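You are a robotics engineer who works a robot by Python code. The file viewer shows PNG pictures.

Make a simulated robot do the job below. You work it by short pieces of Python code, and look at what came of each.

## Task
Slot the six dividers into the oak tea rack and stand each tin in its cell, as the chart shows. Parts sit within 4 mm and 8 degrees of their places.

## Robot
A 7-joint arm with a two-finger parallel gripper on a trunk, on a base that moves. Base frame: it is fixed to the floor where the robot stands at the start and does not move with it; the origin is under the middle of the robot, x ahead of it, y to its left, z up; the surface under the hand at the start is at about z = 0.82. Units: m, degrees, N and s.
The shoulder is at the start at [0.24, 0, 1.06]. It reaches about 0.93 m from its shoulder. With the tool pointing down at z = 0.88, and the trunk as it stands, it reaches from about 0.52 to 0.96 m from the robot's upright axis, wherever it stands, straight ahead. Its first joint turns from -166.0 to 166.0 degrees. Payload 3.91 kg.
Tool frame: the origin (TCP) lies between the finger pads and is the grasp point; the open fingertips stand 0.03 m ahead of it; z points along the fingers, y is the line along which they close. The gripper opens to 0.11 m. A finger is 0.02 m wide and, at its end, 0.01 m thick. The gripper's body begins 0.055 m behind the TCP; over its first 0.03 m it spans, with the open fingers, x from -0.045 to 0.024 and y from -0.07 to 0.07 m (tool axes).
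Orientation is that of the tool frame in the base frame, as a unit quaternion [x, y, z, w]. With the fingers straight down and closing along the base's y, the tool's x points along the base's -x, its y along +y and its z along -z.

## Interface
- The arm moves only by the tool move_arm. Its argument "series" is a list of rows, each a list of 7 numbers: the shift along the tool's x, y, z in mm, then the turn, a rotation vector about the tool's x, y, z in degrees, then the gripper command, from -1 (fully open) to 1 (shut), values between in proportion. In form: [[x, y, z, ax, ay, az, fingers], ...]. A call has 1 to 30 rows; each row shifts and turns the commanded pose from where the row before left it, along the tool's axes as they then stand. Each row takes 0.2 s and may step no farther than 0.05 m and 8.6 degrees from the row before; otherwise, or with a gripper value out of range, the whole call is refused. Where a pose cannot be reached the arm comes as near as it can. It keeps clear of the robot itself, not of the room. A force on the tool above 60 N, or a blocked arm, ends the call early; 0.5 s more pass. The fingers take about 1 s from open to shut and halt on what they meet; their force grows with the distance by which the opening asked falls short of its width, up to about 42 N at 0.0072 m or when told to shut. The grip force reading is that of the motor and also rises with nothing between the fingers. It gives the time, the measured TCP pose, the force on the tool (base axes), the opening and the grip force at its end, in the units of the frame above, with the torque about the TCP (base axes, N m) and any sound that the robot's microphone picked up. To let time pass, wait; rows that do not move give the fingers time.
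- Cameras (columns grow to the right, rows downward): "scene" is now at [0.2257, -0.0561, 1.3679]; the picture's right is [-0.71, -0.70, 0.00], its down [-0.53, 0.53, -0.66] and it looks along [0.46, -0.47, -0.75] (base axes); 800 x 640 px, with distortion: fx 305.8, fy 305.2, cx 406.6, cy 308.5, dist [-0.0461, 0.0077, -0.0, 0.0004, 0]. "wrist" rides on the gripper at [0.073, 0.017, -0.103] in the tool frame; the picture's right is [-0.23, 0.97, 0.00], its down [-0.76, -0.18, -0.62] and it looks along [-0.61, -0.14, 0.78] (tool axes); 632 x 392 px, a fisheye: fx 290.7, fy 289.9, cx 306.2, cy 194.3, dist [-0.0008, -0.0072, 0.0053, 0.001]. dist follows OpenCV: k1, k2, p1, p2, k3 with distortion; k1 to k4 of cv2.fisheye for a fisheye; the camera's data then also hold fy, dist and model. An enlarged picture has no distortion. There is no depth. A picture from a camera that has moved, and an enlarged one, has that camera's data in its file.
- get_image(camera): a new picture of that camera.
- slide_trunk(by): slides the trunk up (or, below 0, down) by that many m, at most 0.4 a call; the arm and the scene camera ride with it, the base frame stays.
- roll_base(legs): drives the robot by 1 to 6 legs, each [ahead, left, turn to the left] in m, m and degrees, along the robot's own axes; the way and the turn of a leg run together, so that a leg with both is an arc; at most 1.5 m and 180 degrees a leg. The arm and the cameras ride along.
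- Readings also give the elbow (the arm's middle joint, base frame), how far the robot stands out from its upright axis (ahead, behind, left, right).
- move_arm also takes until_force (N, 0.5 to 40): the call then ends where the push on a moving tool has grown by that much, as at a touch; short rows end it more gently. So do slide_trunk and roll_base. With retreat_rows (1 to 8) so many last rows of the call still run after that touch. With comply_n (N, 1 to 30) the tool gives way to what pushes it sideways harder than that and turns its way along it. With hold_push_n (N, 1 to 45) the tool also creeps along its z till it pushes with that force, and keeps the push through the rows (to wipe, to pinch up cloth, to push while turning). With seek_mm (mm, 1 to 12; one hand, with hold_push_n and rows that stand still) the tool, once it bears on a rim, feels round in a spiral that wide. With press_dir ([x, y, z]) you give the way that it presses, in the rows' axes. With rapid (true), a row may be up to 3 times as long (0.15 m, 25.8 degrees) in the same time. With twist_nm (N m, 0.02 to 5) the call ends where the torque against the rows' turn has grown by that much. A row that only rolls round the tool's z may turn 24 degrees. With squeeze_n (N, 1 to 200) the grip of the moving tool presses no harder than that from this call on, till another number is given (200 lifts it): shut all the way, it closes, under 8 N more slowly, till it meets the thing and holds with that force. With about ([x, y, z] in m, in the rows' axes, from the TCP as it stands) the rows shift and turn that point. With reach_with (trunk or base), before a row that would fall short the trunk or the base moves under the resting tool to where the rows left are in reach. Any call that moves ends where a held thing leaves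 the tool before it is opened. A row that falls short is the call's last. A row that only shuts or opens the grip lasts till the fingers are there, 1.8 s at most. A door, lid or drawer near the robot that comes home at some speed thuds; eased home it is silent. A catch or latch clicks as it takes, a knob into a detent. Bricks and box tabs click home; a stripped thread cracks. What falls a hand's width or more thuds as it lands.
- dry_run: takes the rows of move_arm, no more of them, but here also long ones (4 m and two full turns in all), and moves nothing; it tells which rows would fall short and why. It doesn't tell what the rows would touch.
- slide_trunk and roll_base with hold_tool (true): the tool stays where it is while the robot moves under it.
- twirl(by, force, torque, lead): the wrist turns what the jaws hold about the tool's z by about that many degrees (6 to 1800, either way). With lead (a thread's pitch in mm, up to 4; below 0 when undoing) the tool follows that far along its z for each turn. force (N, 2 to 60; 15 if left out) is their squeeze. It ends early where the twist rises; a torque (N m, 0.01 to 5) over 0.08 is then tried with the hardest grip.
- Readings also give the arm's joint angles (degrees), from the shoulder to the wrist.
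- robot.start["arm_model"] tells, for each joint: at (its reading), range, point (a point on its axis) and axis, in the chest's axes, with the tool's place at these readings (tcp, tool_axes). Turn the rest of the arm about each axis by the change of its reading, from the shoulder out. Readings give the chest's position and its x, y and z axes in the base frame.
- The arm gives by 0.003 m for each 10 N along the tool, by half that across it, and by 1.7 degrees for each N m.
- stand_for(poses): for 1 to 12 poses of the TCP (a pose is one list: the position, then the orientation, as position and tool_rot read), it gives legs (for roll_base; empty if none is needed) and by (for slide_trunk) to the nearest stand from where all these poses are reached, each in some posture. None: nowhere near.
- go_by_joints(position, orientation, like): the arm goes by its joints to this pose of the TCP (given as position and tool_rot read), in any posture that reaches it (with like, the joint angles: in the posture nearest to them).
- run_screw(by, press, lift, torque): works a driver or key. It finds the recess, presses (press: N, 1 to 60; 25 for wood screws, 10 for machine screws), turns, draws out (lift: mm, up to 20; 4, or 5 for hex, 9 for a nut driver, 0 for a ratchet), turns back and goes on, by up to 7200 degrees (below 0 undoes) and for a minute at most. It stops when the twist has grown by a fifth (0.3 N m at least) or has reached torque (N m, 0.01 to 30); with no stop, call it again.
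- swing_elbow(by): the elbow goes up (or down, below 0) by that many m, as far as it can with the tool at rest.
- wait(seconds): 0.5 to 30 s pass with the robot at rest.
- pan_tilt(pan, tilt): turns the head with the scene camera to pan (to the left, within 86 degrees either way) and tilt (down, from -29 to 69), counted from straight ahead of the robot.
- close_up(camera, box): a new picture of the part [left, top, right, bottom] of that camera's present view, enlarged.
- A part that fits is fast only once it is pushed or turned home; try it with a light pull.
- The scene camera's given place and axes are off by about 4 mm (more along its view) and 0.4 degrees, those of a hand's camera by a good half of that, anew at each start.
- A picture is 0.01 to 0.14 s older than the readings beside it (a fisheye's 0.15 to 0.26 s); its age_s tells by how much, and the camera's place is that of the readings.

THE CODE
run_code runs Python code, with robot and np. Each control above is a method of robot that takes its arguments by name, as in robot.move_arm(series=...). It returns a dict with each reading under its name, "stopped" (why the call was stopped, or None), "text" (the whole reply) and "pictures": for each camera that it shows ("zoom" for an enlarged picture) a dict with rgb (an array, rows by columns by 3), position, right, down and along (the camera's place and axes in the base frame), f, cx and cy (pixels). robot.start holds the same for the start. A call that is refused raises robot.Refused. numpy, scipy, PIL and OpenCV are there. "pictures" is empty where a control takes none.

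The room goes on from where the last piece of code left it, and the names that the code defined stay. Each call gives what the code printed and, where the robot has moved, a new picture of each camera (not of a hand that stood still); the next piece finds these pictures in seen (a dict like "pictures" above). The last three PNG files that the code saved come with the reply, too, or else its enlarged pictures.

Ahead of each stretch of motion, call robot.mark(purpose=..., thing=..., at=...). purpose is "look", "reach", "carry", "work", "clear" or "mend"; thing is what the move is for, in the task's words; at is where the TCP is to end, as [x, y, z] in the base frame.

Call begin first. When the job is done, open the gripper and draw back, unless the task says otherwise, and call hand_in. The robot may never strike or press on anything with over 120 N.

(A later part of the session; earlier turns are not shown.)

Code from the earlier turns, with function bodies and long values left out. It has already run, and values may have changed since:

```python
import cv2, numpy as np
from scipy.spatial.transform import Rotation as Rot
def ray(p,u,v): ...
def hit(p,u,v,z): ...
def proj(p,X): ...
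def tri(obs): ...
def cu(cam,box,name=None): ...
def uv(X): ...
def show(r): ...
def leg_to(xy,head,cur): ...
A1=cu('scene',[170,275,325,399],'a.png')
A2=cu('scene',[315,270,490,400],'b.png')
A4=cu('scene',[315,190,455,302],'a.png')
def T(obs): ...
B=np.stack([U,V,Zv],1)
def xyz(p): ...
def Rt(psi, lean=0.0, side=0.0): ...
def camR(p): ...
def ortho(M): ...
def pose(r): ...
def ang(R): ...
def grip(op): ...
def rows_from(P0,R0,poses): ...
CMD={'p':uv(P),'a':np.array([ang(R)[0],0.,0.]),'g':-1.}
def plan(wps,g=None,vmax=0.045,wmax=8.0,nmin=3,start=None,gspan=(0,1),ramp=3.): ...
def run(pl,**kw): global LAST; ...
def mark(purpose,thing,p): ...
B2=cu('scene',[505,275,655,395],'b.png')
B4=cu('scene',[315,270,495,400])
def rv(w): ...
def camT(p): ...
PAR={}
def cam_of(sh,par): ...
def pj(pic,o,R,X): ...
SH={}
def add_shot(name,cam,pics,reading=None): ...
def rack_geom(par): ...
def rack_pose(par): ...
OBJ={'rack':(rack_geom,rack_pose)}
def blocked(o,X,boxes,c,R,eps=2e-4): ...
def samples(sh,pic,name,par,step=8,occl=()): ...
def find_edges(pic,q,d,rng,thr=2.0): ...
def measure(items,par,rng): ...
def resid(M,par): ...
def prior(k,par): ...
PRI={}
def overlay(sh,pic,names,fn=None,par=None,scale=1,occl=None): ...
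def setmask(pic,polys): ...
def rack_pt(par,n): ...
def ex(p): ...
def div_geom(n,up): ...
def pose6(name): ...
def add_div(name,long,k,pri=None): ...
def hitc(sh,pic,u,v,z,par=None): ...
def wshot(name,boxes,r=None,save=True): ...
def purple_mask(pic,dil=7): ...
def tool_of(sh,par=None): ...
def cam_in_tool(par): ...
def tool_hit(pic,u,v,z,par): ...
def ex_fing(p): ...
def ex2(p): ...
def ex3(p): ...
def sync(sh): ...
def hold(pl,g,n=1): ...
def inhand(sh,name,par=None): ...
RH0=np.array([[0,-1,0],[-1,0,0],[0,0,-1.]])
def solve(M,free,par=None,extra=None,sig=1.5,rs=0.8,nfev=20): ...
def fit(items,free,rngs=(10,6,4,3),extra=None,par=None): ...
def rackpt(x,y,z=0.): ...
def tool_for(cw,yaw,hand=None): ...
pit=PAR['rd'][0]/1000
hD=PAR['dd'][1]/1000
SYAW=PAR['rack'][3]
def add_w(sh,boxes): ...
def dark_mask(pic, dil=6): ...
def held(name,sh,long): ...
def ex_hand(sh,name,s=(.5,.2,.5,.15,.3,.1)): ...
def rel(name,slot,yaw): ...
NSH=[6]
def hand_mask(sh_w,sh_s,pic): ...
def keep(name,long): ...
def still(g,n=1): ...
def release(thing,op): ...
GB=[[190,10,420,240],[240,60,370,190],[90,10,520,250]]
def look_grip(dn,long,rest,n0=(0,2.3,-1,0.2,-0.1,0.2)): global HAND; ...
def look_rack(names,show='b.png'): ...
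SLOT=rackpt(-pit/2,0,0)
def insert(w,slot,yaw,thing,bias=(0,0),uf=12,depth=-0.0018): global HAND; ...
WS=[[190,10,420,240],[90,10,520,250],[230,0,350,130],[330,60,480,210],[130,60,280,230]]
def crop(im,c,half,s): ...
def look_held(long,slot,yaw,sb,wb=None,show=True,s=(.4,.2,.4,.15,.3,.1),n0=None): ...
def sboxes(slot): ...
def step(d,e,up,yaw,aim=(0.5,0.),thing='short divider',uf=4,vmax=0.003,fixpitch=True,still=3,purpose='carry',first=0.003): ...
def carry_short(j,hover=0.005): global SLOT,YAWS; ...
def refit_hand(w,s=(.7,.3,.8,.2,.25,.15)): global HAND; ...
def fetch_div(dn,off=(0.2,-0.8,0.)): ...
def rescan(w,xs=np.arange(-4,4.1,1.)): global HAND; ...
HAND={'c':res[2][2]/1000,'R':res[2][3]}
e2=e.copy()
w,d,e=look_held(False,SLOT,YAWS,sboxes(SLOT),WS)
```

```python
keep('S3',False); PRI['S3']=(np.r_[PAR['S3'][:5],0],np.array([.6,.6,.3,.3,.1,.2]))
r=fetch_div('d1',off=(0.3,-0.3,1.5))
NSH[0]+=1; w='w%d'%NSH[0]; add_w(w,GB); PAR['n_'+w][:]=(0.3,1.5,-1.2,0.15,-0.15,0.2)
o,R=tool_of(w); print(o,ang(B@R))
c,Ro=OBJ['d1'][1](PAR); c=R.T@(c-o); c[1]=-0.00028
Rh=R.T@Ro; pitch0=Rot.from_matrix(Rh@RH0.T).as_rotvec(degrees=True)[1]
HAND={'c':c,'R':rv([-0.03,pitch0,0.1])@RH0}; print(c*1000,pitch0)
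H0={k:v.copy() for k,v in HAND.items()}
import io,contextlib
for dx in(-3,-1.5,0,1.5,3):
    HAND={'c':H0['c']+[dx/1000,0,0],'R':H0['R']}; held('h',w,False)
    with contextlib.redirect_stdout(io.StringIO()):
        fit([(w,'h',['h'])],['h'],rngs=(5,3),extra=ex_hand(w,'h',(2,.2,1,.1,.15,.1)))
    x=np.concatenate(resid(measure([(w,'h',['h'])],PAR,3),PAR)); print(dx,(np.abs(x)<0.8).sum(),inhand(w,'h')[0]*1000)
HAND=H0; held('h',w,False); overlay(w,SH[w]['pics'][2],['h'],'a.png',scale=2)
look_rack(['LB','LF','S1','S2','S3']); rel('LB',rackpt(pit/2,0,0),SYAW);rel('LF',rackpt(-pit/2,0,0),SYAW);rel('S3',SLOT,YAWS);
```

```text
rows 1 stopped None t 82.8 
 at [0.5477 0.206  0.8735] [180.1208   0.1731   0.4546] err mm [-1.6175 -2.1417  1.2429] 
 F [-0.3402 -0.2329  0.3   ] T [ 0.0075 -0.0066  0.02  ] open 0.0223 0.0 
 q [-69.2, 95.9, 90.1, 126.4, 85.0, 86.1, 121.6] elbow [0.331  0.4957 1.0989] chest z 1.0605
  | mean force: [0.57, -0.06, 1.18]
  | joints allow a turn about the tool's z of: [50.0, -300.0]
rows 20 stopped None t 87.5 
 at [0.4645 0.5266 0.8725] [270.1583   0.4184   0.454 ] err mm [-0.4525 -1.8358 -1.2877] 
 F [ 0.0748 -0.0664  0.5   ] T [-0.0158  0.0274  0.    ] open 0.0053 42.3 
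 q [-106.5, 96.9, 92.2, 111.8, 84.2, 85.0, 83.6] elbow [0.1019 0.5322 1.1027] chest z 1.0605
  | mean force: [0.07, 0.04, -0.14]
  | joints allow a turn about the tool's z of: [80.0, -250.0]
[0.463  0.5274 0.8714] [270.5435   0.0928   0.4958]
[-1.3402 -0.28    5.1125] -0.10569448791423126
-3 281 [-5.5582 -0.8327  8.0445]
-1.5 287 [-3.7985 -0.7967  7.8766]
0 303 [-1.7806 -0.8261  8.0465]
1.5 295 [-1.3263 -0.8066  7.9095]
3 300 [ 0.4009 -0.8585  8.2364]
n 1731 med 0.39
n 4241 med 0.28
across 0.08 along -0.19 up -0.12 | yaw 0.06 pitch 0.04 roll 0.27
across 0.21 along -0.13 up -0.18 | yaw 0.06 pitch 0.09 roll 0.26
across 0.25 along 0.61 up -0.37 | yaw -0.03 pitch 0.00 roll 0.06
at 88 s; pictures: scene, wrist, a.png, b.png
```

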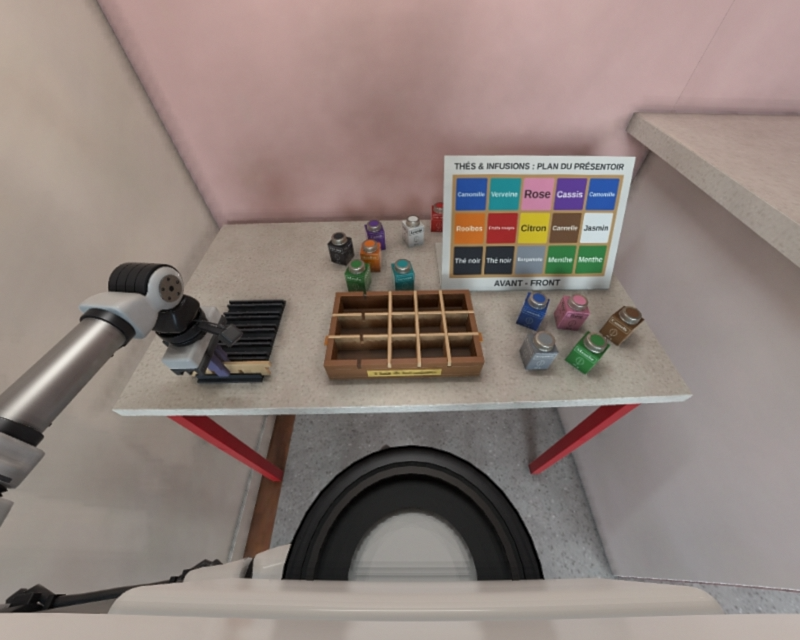

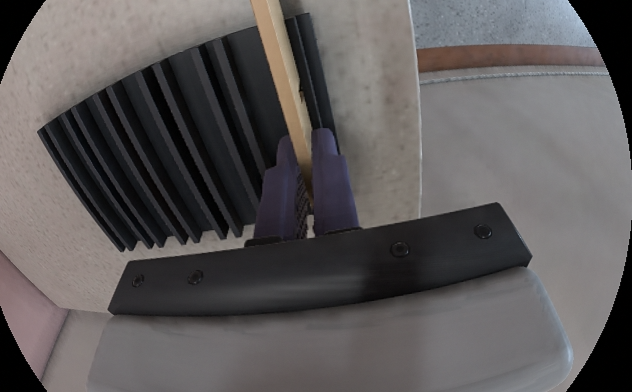

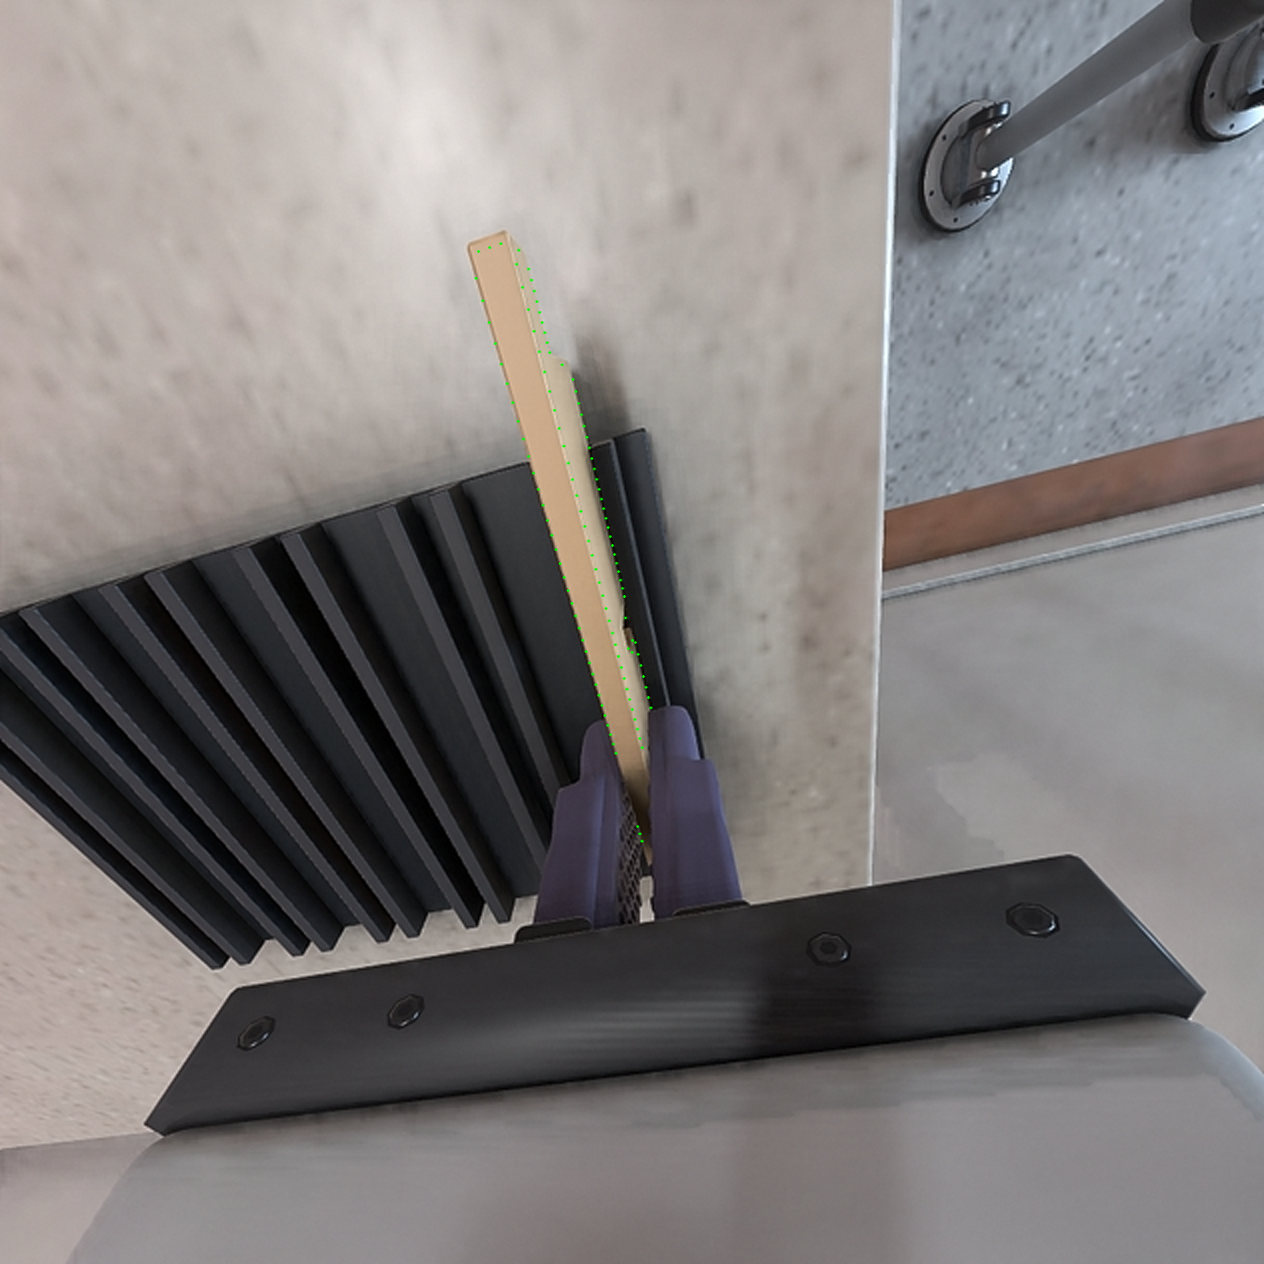

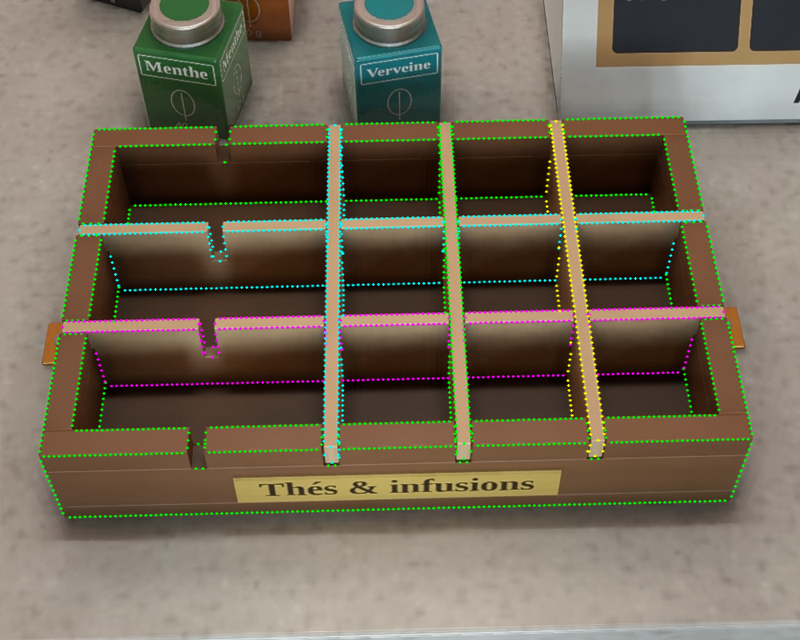

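```python
HAND['c'][0]=-0.0005
OFF=np.array([-0.0033,0.002,0.,0.2,-0.15,0.2])
SLOT=rackpt(0,1.5*pit,0)
tg=tool_for(SLOT+[0.0001,-0.0001,hD+0.005],YAWS)-OFF; p=CMD['p']; a=CMD['a']; zt=tg[2]
mark('carry','short divider',tool_for(SLOT,YAWS))
pl=plan([(p[0],p[1]-0.001,p[2]+0.03),(p[0]+0.003,p[1]-0.02,zt+0.02,*(a+(tg[3:]-a)*0.12)),(tg[0]-0.003,tg[1]+0.02,zt+0.034,*(tg[3:]+[3,0,0])),(tg[0],tg[1],zt+0.022,*tg[3:]),tg],vmax=0.035,wmax=7.5,ramp=4.5)
r=run(hold(pl,1.,4))
NPRED=np.array([-0.7,4.,-1.5,0.,0.,0.25])
w,d,e=look_held(False,SLOT,YAWS,sboxes(SLOT),WS)
res=rescan(w,np.arange(-2,2.1,1))
```

```text
rows 22 stopped None t 92.0 
 at [0.5496 0.2647 0.9236] [179.9122   0.0677   0.4074] err mm [ 0.0878  0.3076 -0.607 ] 
 F [0.5393 0.4574 0.3   ] T [-0.015   0.0133  0.05  ] open 0.0053 42.0 
 q [-76.7, 98.1, 83.4, 123.5, 79.3, 90.8, 131.6] elbow [0.2848 0.5141 1.1181] chest z 1.0605
  | mean force: [0.05, -0.08, -0.24]
  | joints allow a turn about the tool's z of: [40.0, -180.0]
n 3161 med 0.34
rigid: across -2.11 along 1.32 up 46.86 | yaw -0.34 pitch 0.09 roll -0.47
n 3599 med 0.31
wrist: across -2.05 along 1.14 up 46.90 | yaw -0.33 pitch 0.09 roll -0.41
slip [ 0.1783 -0.0608 -0.0492 -0.0554 -0.0018 -0.0136]
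n 1966 med 0.36
n 228 med 0.22
scene-wrist [-0.3701 -0.0563 -0.0035  0.0776 -0.0015 -0.1536]
tool [0.5474 0.2686 0.9218] [180.12     0.0182   0.4979] true-cmd [-2.103   4.2674 -2.4269] [-0.1447 -0.2376  0.668 ] n [-2.1774  3.6783 -1.8029 -0.063  -0.1226  0.1594]
-2.0 (np.int64(347), np.int64(201), array([-1.6067, -0.3371,  5.0297]))
-1.0 (np.int64(382), np.int64(223), array([-0.319 , -0.335 ,  5.0379]))
0.0 (np.int64(381), np.int64(224), array([-0.2968, -0.3355,  5.0308]))
1.0 (np.int64(380), np.int64(224), array([-0.2824, -0.3343,  5.0332]))
2.0 (np.int64(369), np.int64(226), array([ 0.02  , -0.3243,  5.0006]))
at 92 s; pictures: scene, wrist, a.png, b.png
```

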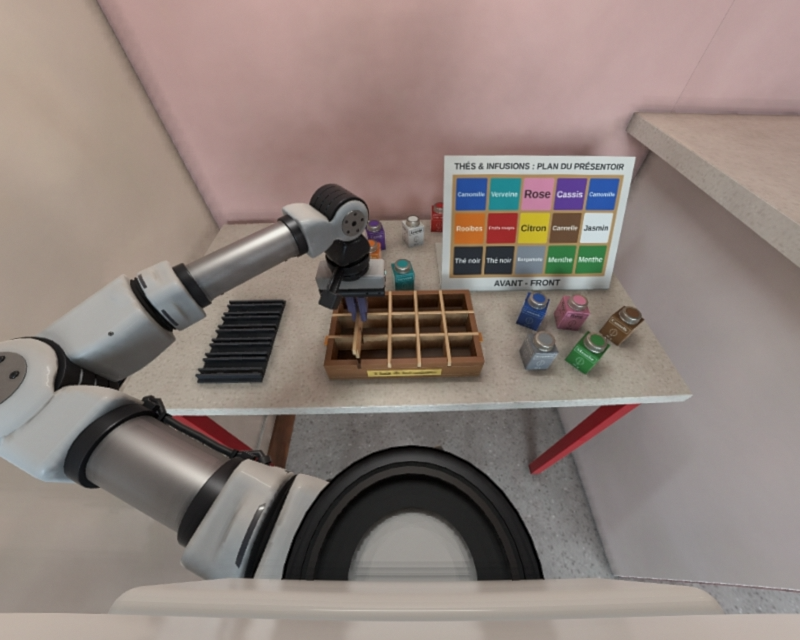

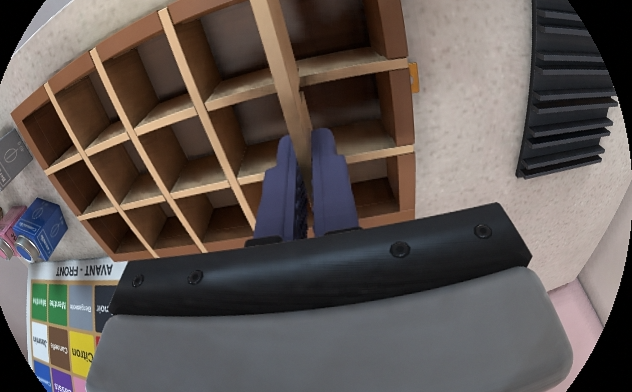

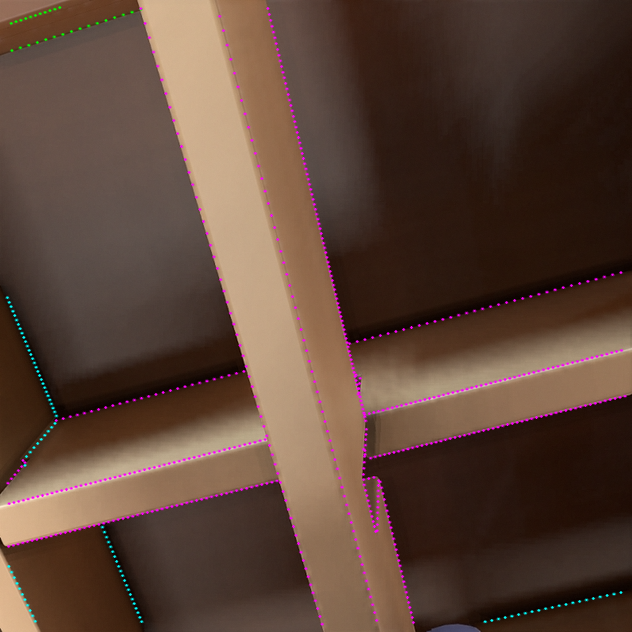

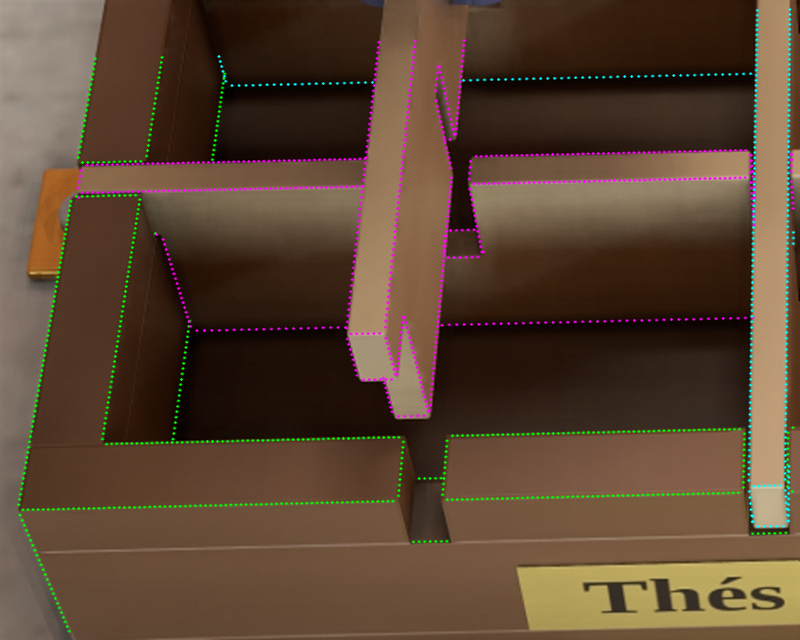

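```python
HAND={'c':res[2][2]/1000,'R':res[2][3]}; held('h',w,False); d,e=rel('h',SLOT,YAWS)
e2=e.copy(); e2[0]=-0.15
r=step(d,e2,hD*1000-18.5,YAWS,aim=(0.1,-0.1),fixpitch=False,vmax=0.0033,first=0.0003,uf=5)
w,d,e=look_held(False,SLOT,YAWS,sboxes(SLOT),WS)
```

```text
across -2.06 along 1.11 up 46.94 | yaw -0.33 pitch 0.09 roll -0.42
rows 12 stopped None t 94.6 
 at [0.5463 0.26   0.9035] [179.9125  -0.0368   0.3604] err mm [-2.0459 -2.1868  0.4515] 
 F [ 2.6991 -0.1215  0.3   ] T [-0.0332 -0.0374  0.04  ] open 0.0053 42.1 
 q [-76.5, 96.9, 85.7, 124.6, 81.6, 89.3, 130.6] elbow [0.2894 0.5139 1.1073] chest z 1.0605
  | mean force: [1.56, -2.48, 0.13]
  | joints allow a turn about the tool's z of: [40.0, -230.0]
n 3030 med 0.43
rigid: across 1.56 along -0.44 up 28.09 | yaw -0.26 pitch -0.02 roll -0.48
n 3474 med 0.38
wrist: across 1.57 along -0.44 up 28.10 | yaw -0.26 pitch -0.00 roll -0.47
slip [ 0.0106 -0.0055 -0.0143 -0.0104 -0.0173  0.004 ]
n 1833 med 0.38
n 184 med 0.22
scene-wrist [-0.4075 -0.183  -0.0083  0.1125 -0.0021 -0.0942]
tool [0.5459 0.265  0.9029] [180.1904   0.1325   0.5591] true-cmd [-2.4181  2.8044 -0.1166] [-0.2242 -0.1233  0.7292] n [-0.5669  5.3451 -2.0264 -0.2048  0.1219  0.139 ]
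at 95 s; pictures: scene, wrist, a.png, b.png
```

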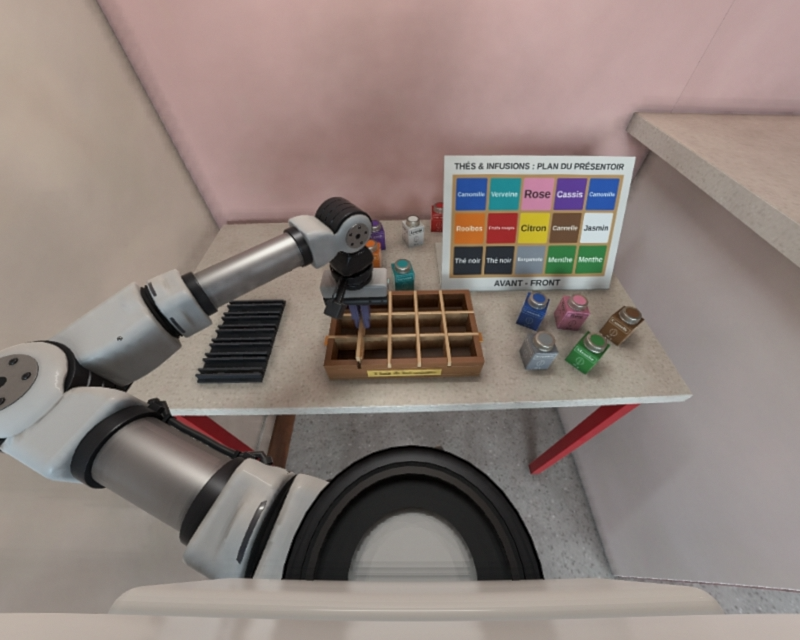

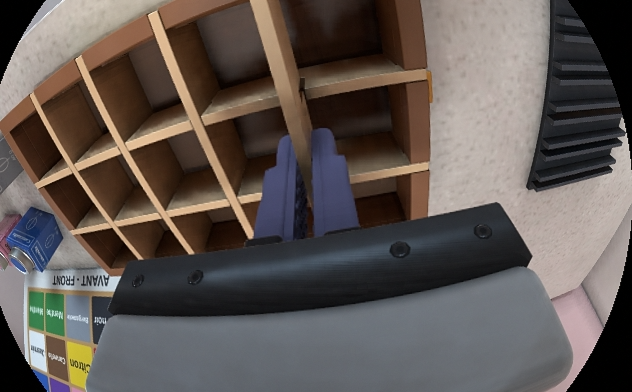

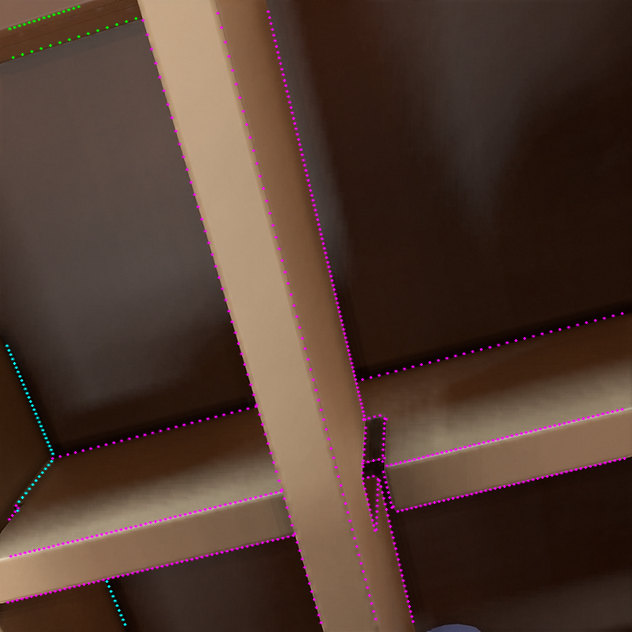

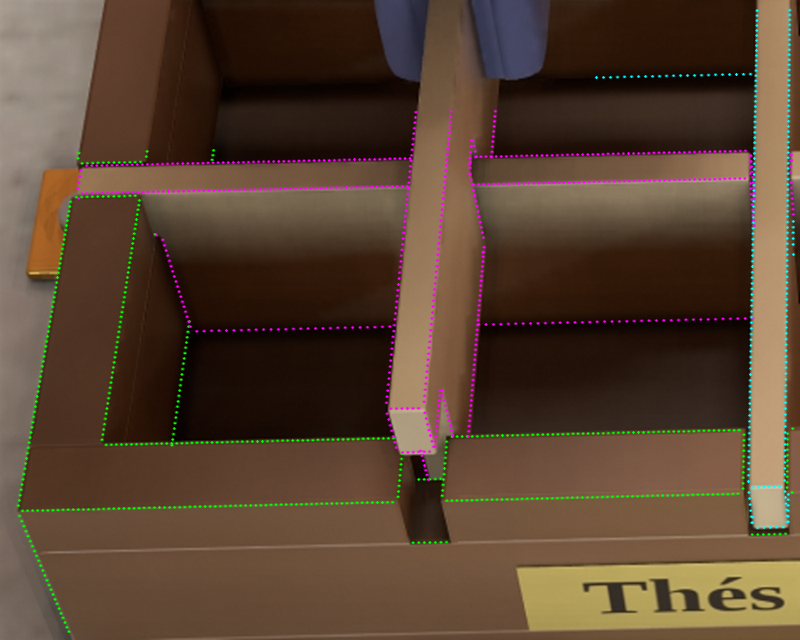

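```python
e2=e.copy(); e2[0]=-0.1
r=step(d,e2,24.3,YAWS,aim=(0.1,0.3),fixpitch=False,vmax=0.0015,uf=None,first=0.003)
w,d,e=look_held(False,SLOT,YAWS,sboxes(SLOT),WS)
```

```text
rows 7 stopped None t 96.1 
 at [0.5485 0.2615 0.9019] [180.377    0.1274   0.5588] err mm [-0.5991 -2.1086  2.639 ] 
 F [ 1.5034 -0.2641 -0.2   ] T [-0.015   0.0133  0.02  ] open 0.0053 42.1 
 q [-76.6, 96.7, 86.2, 124.5, 82.0, 89.1, 130.3] elbow [0.2849 0.5126 1.1061] chest z 1.0605
  | mean force: [-0.14, 0.04, -0.35]
  | joints allow a turn about the tool's z of: [40.0, -240.0]
n 2984 med 0.41
rigid: across 0.38 along -0.38 up 24.45 | yaw 0.18 pitch -0.12 roll -0.45
n 3406 med 0.37
wrist: across 0.39 along -0.39 up 24.49 | yaw 0.17 pitch -0.10 roll -0.44
slip [ 0.008  -0.0111 -0.04   -0.0118 -0.0299  0.0138]
n 1820 med 0.39
n 174 med 0.21
scene-wrist [-0.2806 -0.1658 -0.0067  0.1184 -0.0029 -0.0895]
tool [0.546  0.2662 0.8993] [180.6315   0.2392   0.5261] true-cmd [-3.0934  2.5213  0.0327] [ 0.1169 -0.0165  0.6962] n [ 0.3285  4.5458 -1.719  -0.0815  0.0952  0.1416]
at 96 s; pictures: scene, wrist, a.png, b.png
```

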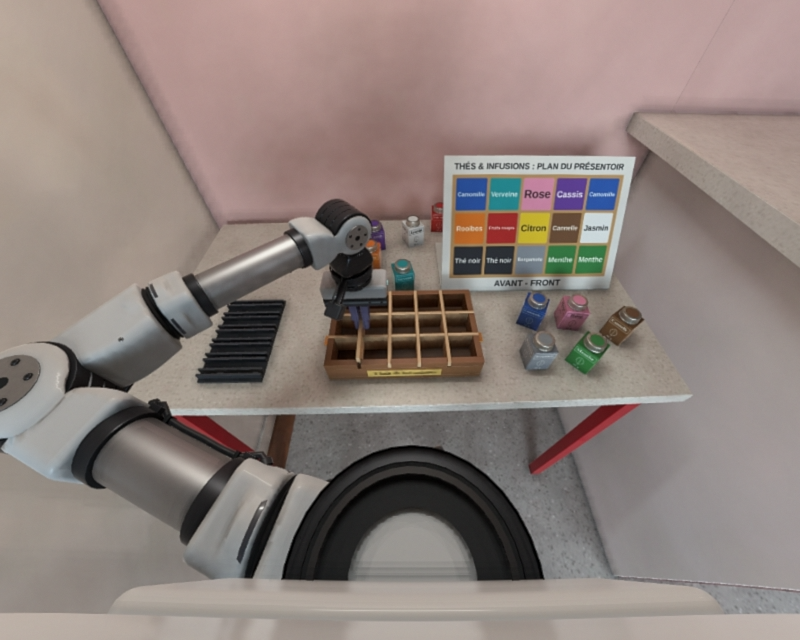

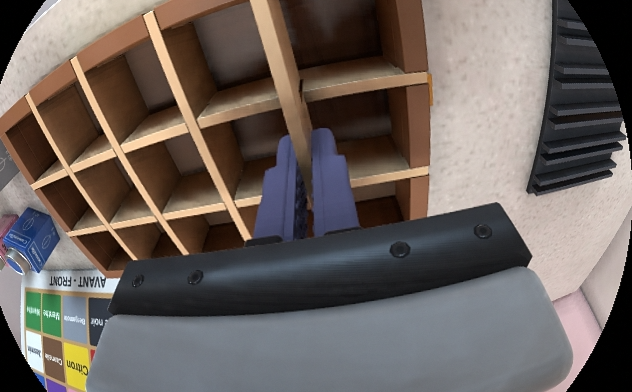

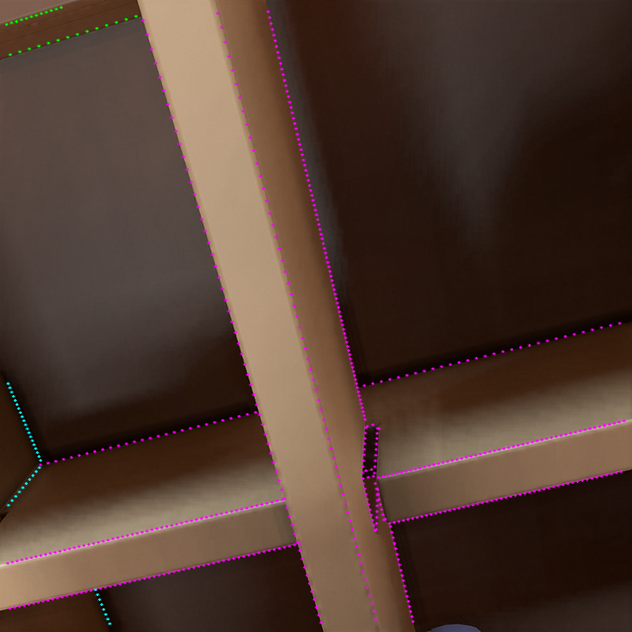

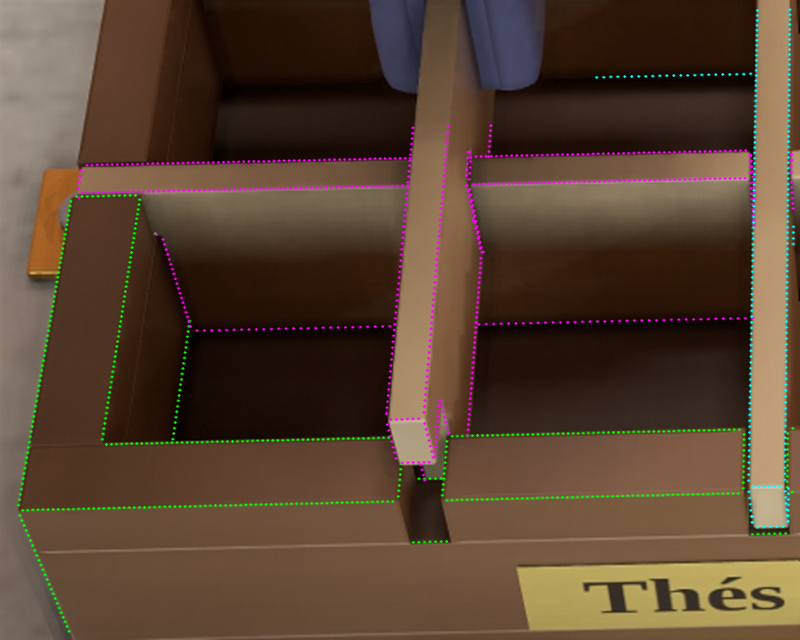

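```python
e2=e.copy(); e2[0]=0
r=step(d,e2,-1.3,YAWS,aim=(-0.2,0.05),fixpitch=False,vmax=0.003,first=0.0005,uf=6,still=2)
w,d,e=look_held(False,SLOT,YAWS,sboxes(SLOT),WS)
```

```text
rows 13 stopped None t 98.9 
 at [0.5484 0.2632 0.8762] [180.2717   0.2782   0.5009] err mm [-1.1298 -0.9929  2.6893] 
 F [ 0.8724 -0.3727  2.9   ] T [ 0.0165  0.0789 -0.06  ] open 0.0053 41.7 
 q [-76.4, 95.1, 89.4, 124.6, 85.0, 87.5, 130.4] elbow [0.2867 0.5136 1.0946] chest z 1.0606
  | mean force: [-0.52, -1.17, 2.95]
  | joints allow a turn about the tool's z of: [40.0, -300.0]
n 2568 med 0.32
rigid: across -0.34 along -0.06 up -0.03 | yaw 0.15 pitch -0.04 roll -0.25
n 2970 med 0.29
wrist: across -0.27 along -0.17 up -0.12 | yaw 0.02 pitch 0.05 roll -0.23
slip [ 0.1038 -0.0611  0.0901 -0.0195 -0.0909  0.1249]
n 1591 med 0.47
n 138 med 0.2
scene-wrist [ 0.0091  0.0514 -0.002   0.0459 -0.0012 -0.005 ]
tool [0.5463 0.2669 0.8748] [180.5989   0.1477   0.3261] true-cmd [-3.2177  2.6363  1.3006] [ 0.0842 -0.1081  0.4962] n [-1.3938  4.3104 -1.2525  0.0701  0.0164  0.2645]
at 99 s; pictures: scene, wrist, a.png, b.png
```

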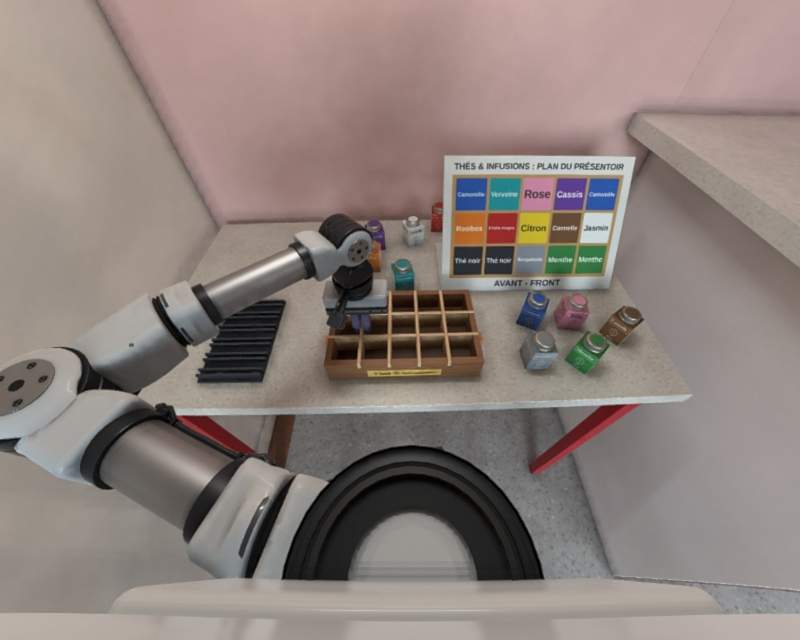

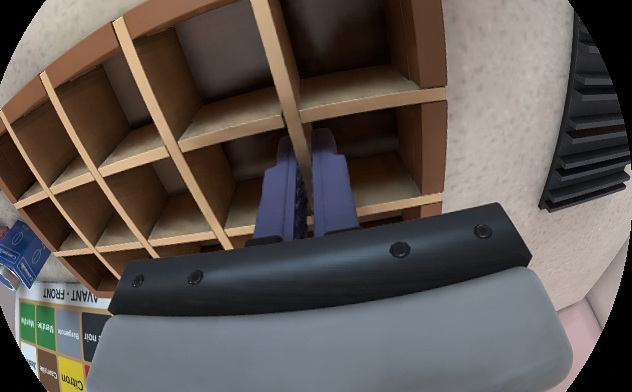

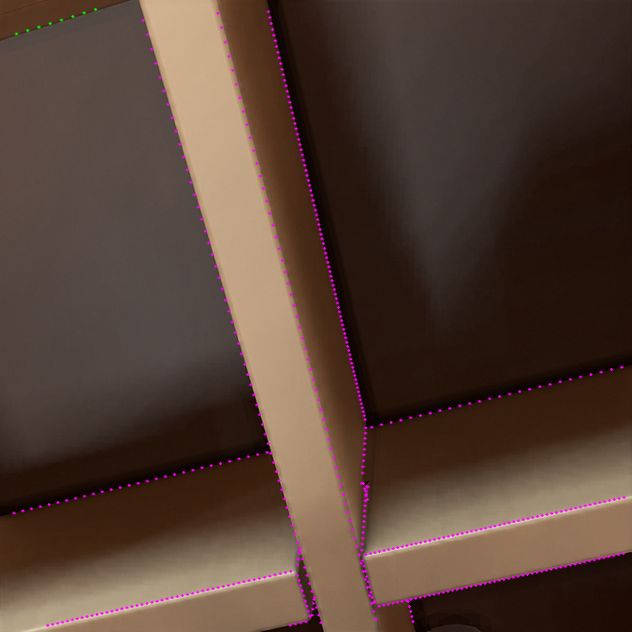

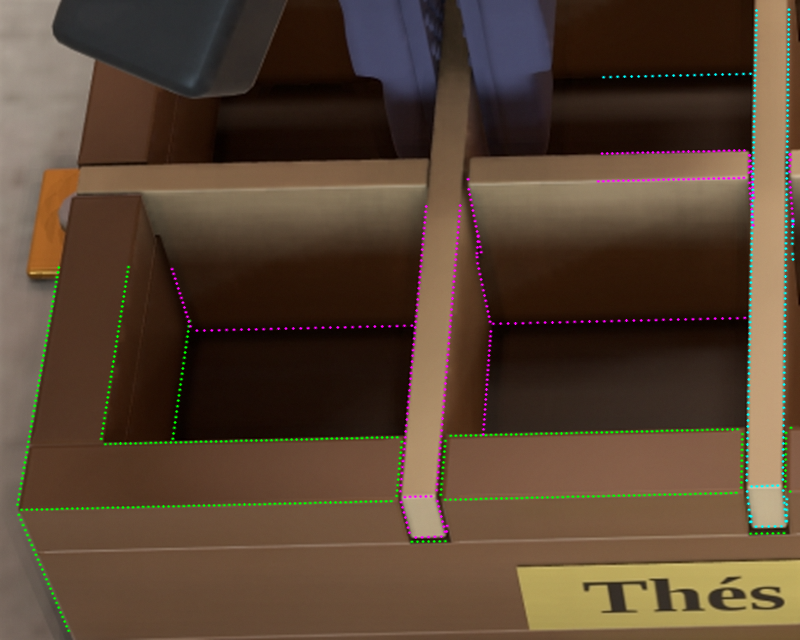

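```python
keep('S4',False); PRI['S4']=(np.r_[PAR['S4'][:5],0],np.array([.6,.6,.3,.3,.1,.2]))
ZT=(PAR['rack'][2]-PAR['rd'][6])/1000; print(ZT)
a=hitc('s1',A4,535,330,ZT);b=hitc('s1',A4,618,308,ZT);print(a,b,np.linalg.norm(a-b))
for z in(.87,.875,.88,.885):
    a=hitc('s1',A4,533,229,z);b=hitc('s1',A4,620,211,z);print(z,a,b,np.linalg.norm(a-b))
for z in(.885,.89,.895,.9): print(z,hitc('s1',A4,559,165,z),hitc('s1',A4,521,165,z),hitc('s1',A4,598,165,z))
a=hitc('s2',B2,313,444,ZT);b=hitc('s2',B2,421,520,ZT);print(a,b,np.linalg.norm(a-b))
for z in(.87,.875,.88,.885):
    a=hitc('s2',B2,373,359,z);b=hitc('s2',B2,498,440,z);print(z,a,b,np.linalg.norm(a-b))
```

```text
0.8155888748333908
[0.859  0.1641 0.8156] [0.8755 0.1217 0.8156] 0.0455477533069482
0.87 [0.8668 0.1649 0.87  ] [0.8803 0.1225 0.87  ] 0.04455619437047494
0.875 [0.8598 0.1651 0.875 ] [0.8732 0.1231 0.875 ] 0.04410489077724692
0.88 [0.8527 0.1653 0.88  ] [0.866  0.1237 0.88  ] 0.0436535871840189
0.885 [0.8457 0.1654 0.885 ] [0.8588 0.1242 0.885 ] 0.04320228359079088
0.885 [0.8971 0.1517 0.885 ] [0.8976 0.17   0.885 ] [0.8967 0.1328 0.885 ]
0.89 [0.8896 0.152  0.89  ] [0.89   0.1702 0.89  ] [0.8891 0.1333 0.89  ]
0.895 [0.882  0.1523 0.895 ] [0.8824 0.1703 0.895 ] [0.8815 0.1338 0.895 ]
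0.9 [0.8744 0.1526 0.9   ] [0.8749 0.1704 0.9   ] [0.8739 0.1343 0.9   ]
[ 0.4861 -0.1508  0.8156] [ 0.4517 -0.1806  0.8156] 0.04545832551115711
0.87 [ 0.4907 -0.1535  0.87  ] [ 0.455  -0.1853  0.87  ] 0.04782816640759556
0.875 [ 0.4874 -0.1501  0.875 ] [ 0.4521 -0.1816  0.875 ] 0.047343005434291166
0.88 [ 0.4842 -0.1467  0.88  ] [ 0.4492 -0.1779  0.88  ] 0.04685784446098669
0.885 [ 0.4809 -0.1433  0.885 ] [ 0.4463 -0.1742  0.885 ] 0.046372683487682254
at 99 s; pictures: none, as the robot has not moved
```

```python
PAR['td']=np.array([45.,62.,18.,76.,12.5,19.])   # side, body height, lid radius, total height, disc radius, lip radius
PRI['td']=(PAR['td'].copy(),np.array([2,4,2,4,2,2.]))
NC=16
def tin_geom(par):
    a,hb,rc,ht,rd,rl=par['td']/1000; s=a/2; C=[(-s,-s),(s,-s),(s,s),(-s,s)]; E=[]
    for i in range(4):
        p,q=C[i],C[(i+1)%4]; E+=[((*p,hb),(*q,hb)),((*p,0),(*q,0)),((*p,0),(*p,hb))]
    t=np.arange(NC+1)*2*np.pi/NC; k=1/np.cos(np.pi/NC/1.7)
    for rr,z in((rd,ht),(rc,ht-0.0005)):
        for i in range(NC): E.append(((k*rr*np.cos(t[i]),k*rr*np.sin(t[i]),z),(k*rr*np.cos(t[i+1]),k*rr*np.sin(t[i+1]),z)))
    Bx=[((-s,-s,0),(s,s,hb))]+[((-rc*c_,-rc*s_,hb),(rc*c_,rc*s_,ht-0.001)) for c_,s_ in((.97,.25),(.87,.5),(.7,.7),(.5,.87),(.25,.97))]
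    return np.array(E),np.array(Bx)
def add_tin(name,u,v,yaw,z=None):
    OBJ[name]=(tin_geom,pose6(name)); PAR[name]=np.array([u*1000,v*1000,(z or ZT)*1000,yaw,0,0]); PRI[name]=(PAR[name].copy(),np.array([10,10,.2,10,.02,.02]))
def init_tin(name,sh,pic,cap,e1,e2):
    c=hitc(sh,pic,*cap,ZT+PAR['td'][3]/1000); a=hitc(sh,pic,*e1,ZT+PAR['td'][1]/1000); b=hitc(sh,pic,*e2,ZT+PAR['td'][1]/1000)
    yaw=(np.degrees(np.arctan2((b-a)[1],(b-a)[0]))+45)%90-45; add_tin(name,c[0],c[1],yaw); print(name,PAR[name][:4])
init_tin('verv','s1',A4,(499,421),(454,493),(567,477))
init_tin('jas','s1',A4,(559,165),(533,229),(620,211))
init_tin('cas','s1',A4,(338,191),(299,256),(397,237))
init_tin('roo','s1',A4,(313,305),(261,366),(367,368))
init_tin('men1','s1',A4,(238,421),(173,477),(284,493))
init_tin('noir1','s1',A4,(137,263),(75,309),(163,331))
init_tin('cam1','s2',B2,(177,123),(92,165),(207,203))
init_tin('rose','s2',B2,(390,133),(329,193),(444,203))
init_tin('berg','s2',B2,(212,333),(157,409),(279,405))
init_tin('men2','s2',B2,(486,341),(373,359),(498,440))
init_tin('can','s2',B2,(674,199),(565,211),(676,289))
TL=['verv','jas','cas','roo','men1','noir1'];TR=['cam1','rose','berg','men2','can']
SH['s1']['pics']=[A2,A1,A4];SH['s2']['pics']=[B4,B2]
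it=[('s1',n,TL+['rack']) for n in TL]+[('s2',n,TR) for n in TR]
sd=fit(it,TL+TR+['td'],rngs=(8,6,4,3))
print(PAR['td'],sd['td'])
for n in TL+TR: print(n,PAR[n][:4],sd[n][:4])
overlay('s1',A4,TL,'a.png',scale=1.5);overlay('s2',B2,TR,'b.png',scale=1.5);overlay('w6',SH['w6']['pics'][1],TL,'c.png',scale=2);
```

```text
verv [705.4146 182.4944 815.5889  10.206 ]
jas [887.1588 152.0632 815.5889  17.6606]
cas [868.5559 256.5053 815.5889  16.7258]
roo [783.2016 263.1544 815.5889  -3.0498]
men1 [707.9765 289.3616 815.5889 -12.8155]
noir1 [815.3407 344.0833 815.5889 -21.8091]
cam1 [ 592.3796 -102.9123  815.5889  -27.3579]
rose [ 584.93   -187.4305  815.5889   -8.0378]
berg [489.2085 -84.546  815.5889   0.9014]
men2 [ 483.4944 -182.7981  815.5889   41.6865]
can [ 548.0223 -284.6138  815.5889   32.2891]
n 1331 med 0.43
[46.5104 60.2842 18.4914 75.7693 13.1486 19.    ] [0.062  0.134  0.0704 0.1209 0.0625 2.    ]
verv [705.9353 182.4472 815.6111  11.0174] [0.3006 0.0836 0.1984 0.2621]
jas [886.5348 152.348  815.6164  20.6227] [0.4231 0.1368 0.1989 0.4664]
cas [868.2134 257.1878 815.5992  14.1534] [0.3969 0.1256 0.199  0.3883]
roo [782.8314 262.9123 815.6092  -1.7599] [0.3322 0.1098 0.1985 0.3123]
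men1 [707.5795 289.3615 815.5878 -11.7729] [0.3101 0.1001 0.1982 0.2822]
noir1 [815.6736 344.4764 815.57   -20.6068] [0.3608 0.1525 0.1985 0.4013]
cam1 [ 592.6904 -102.9992  815.5695  -29.4856] [0.2277 0.1675 0.1979 0.306 ]
rose [ 585.2156 -187.6016  815.558    -9.3481] [0.2253 0.1995 0.1979 0.3418]
berg [489.9643 -84.4714 815.5822   1.2419] [0.1735 0.1563 0.1975 0.2749]
men2 [ 483.8419 -182.8405  815.5823   40.4624] [0.1646 0.1843 0.197  0.2538]
can [ 548.5828 -285.2205  815.5937   33.0854] [0.1928 0.2341 0.1972 0.2507]
at 99 s; pictures: a.png, b.png, c.png
```

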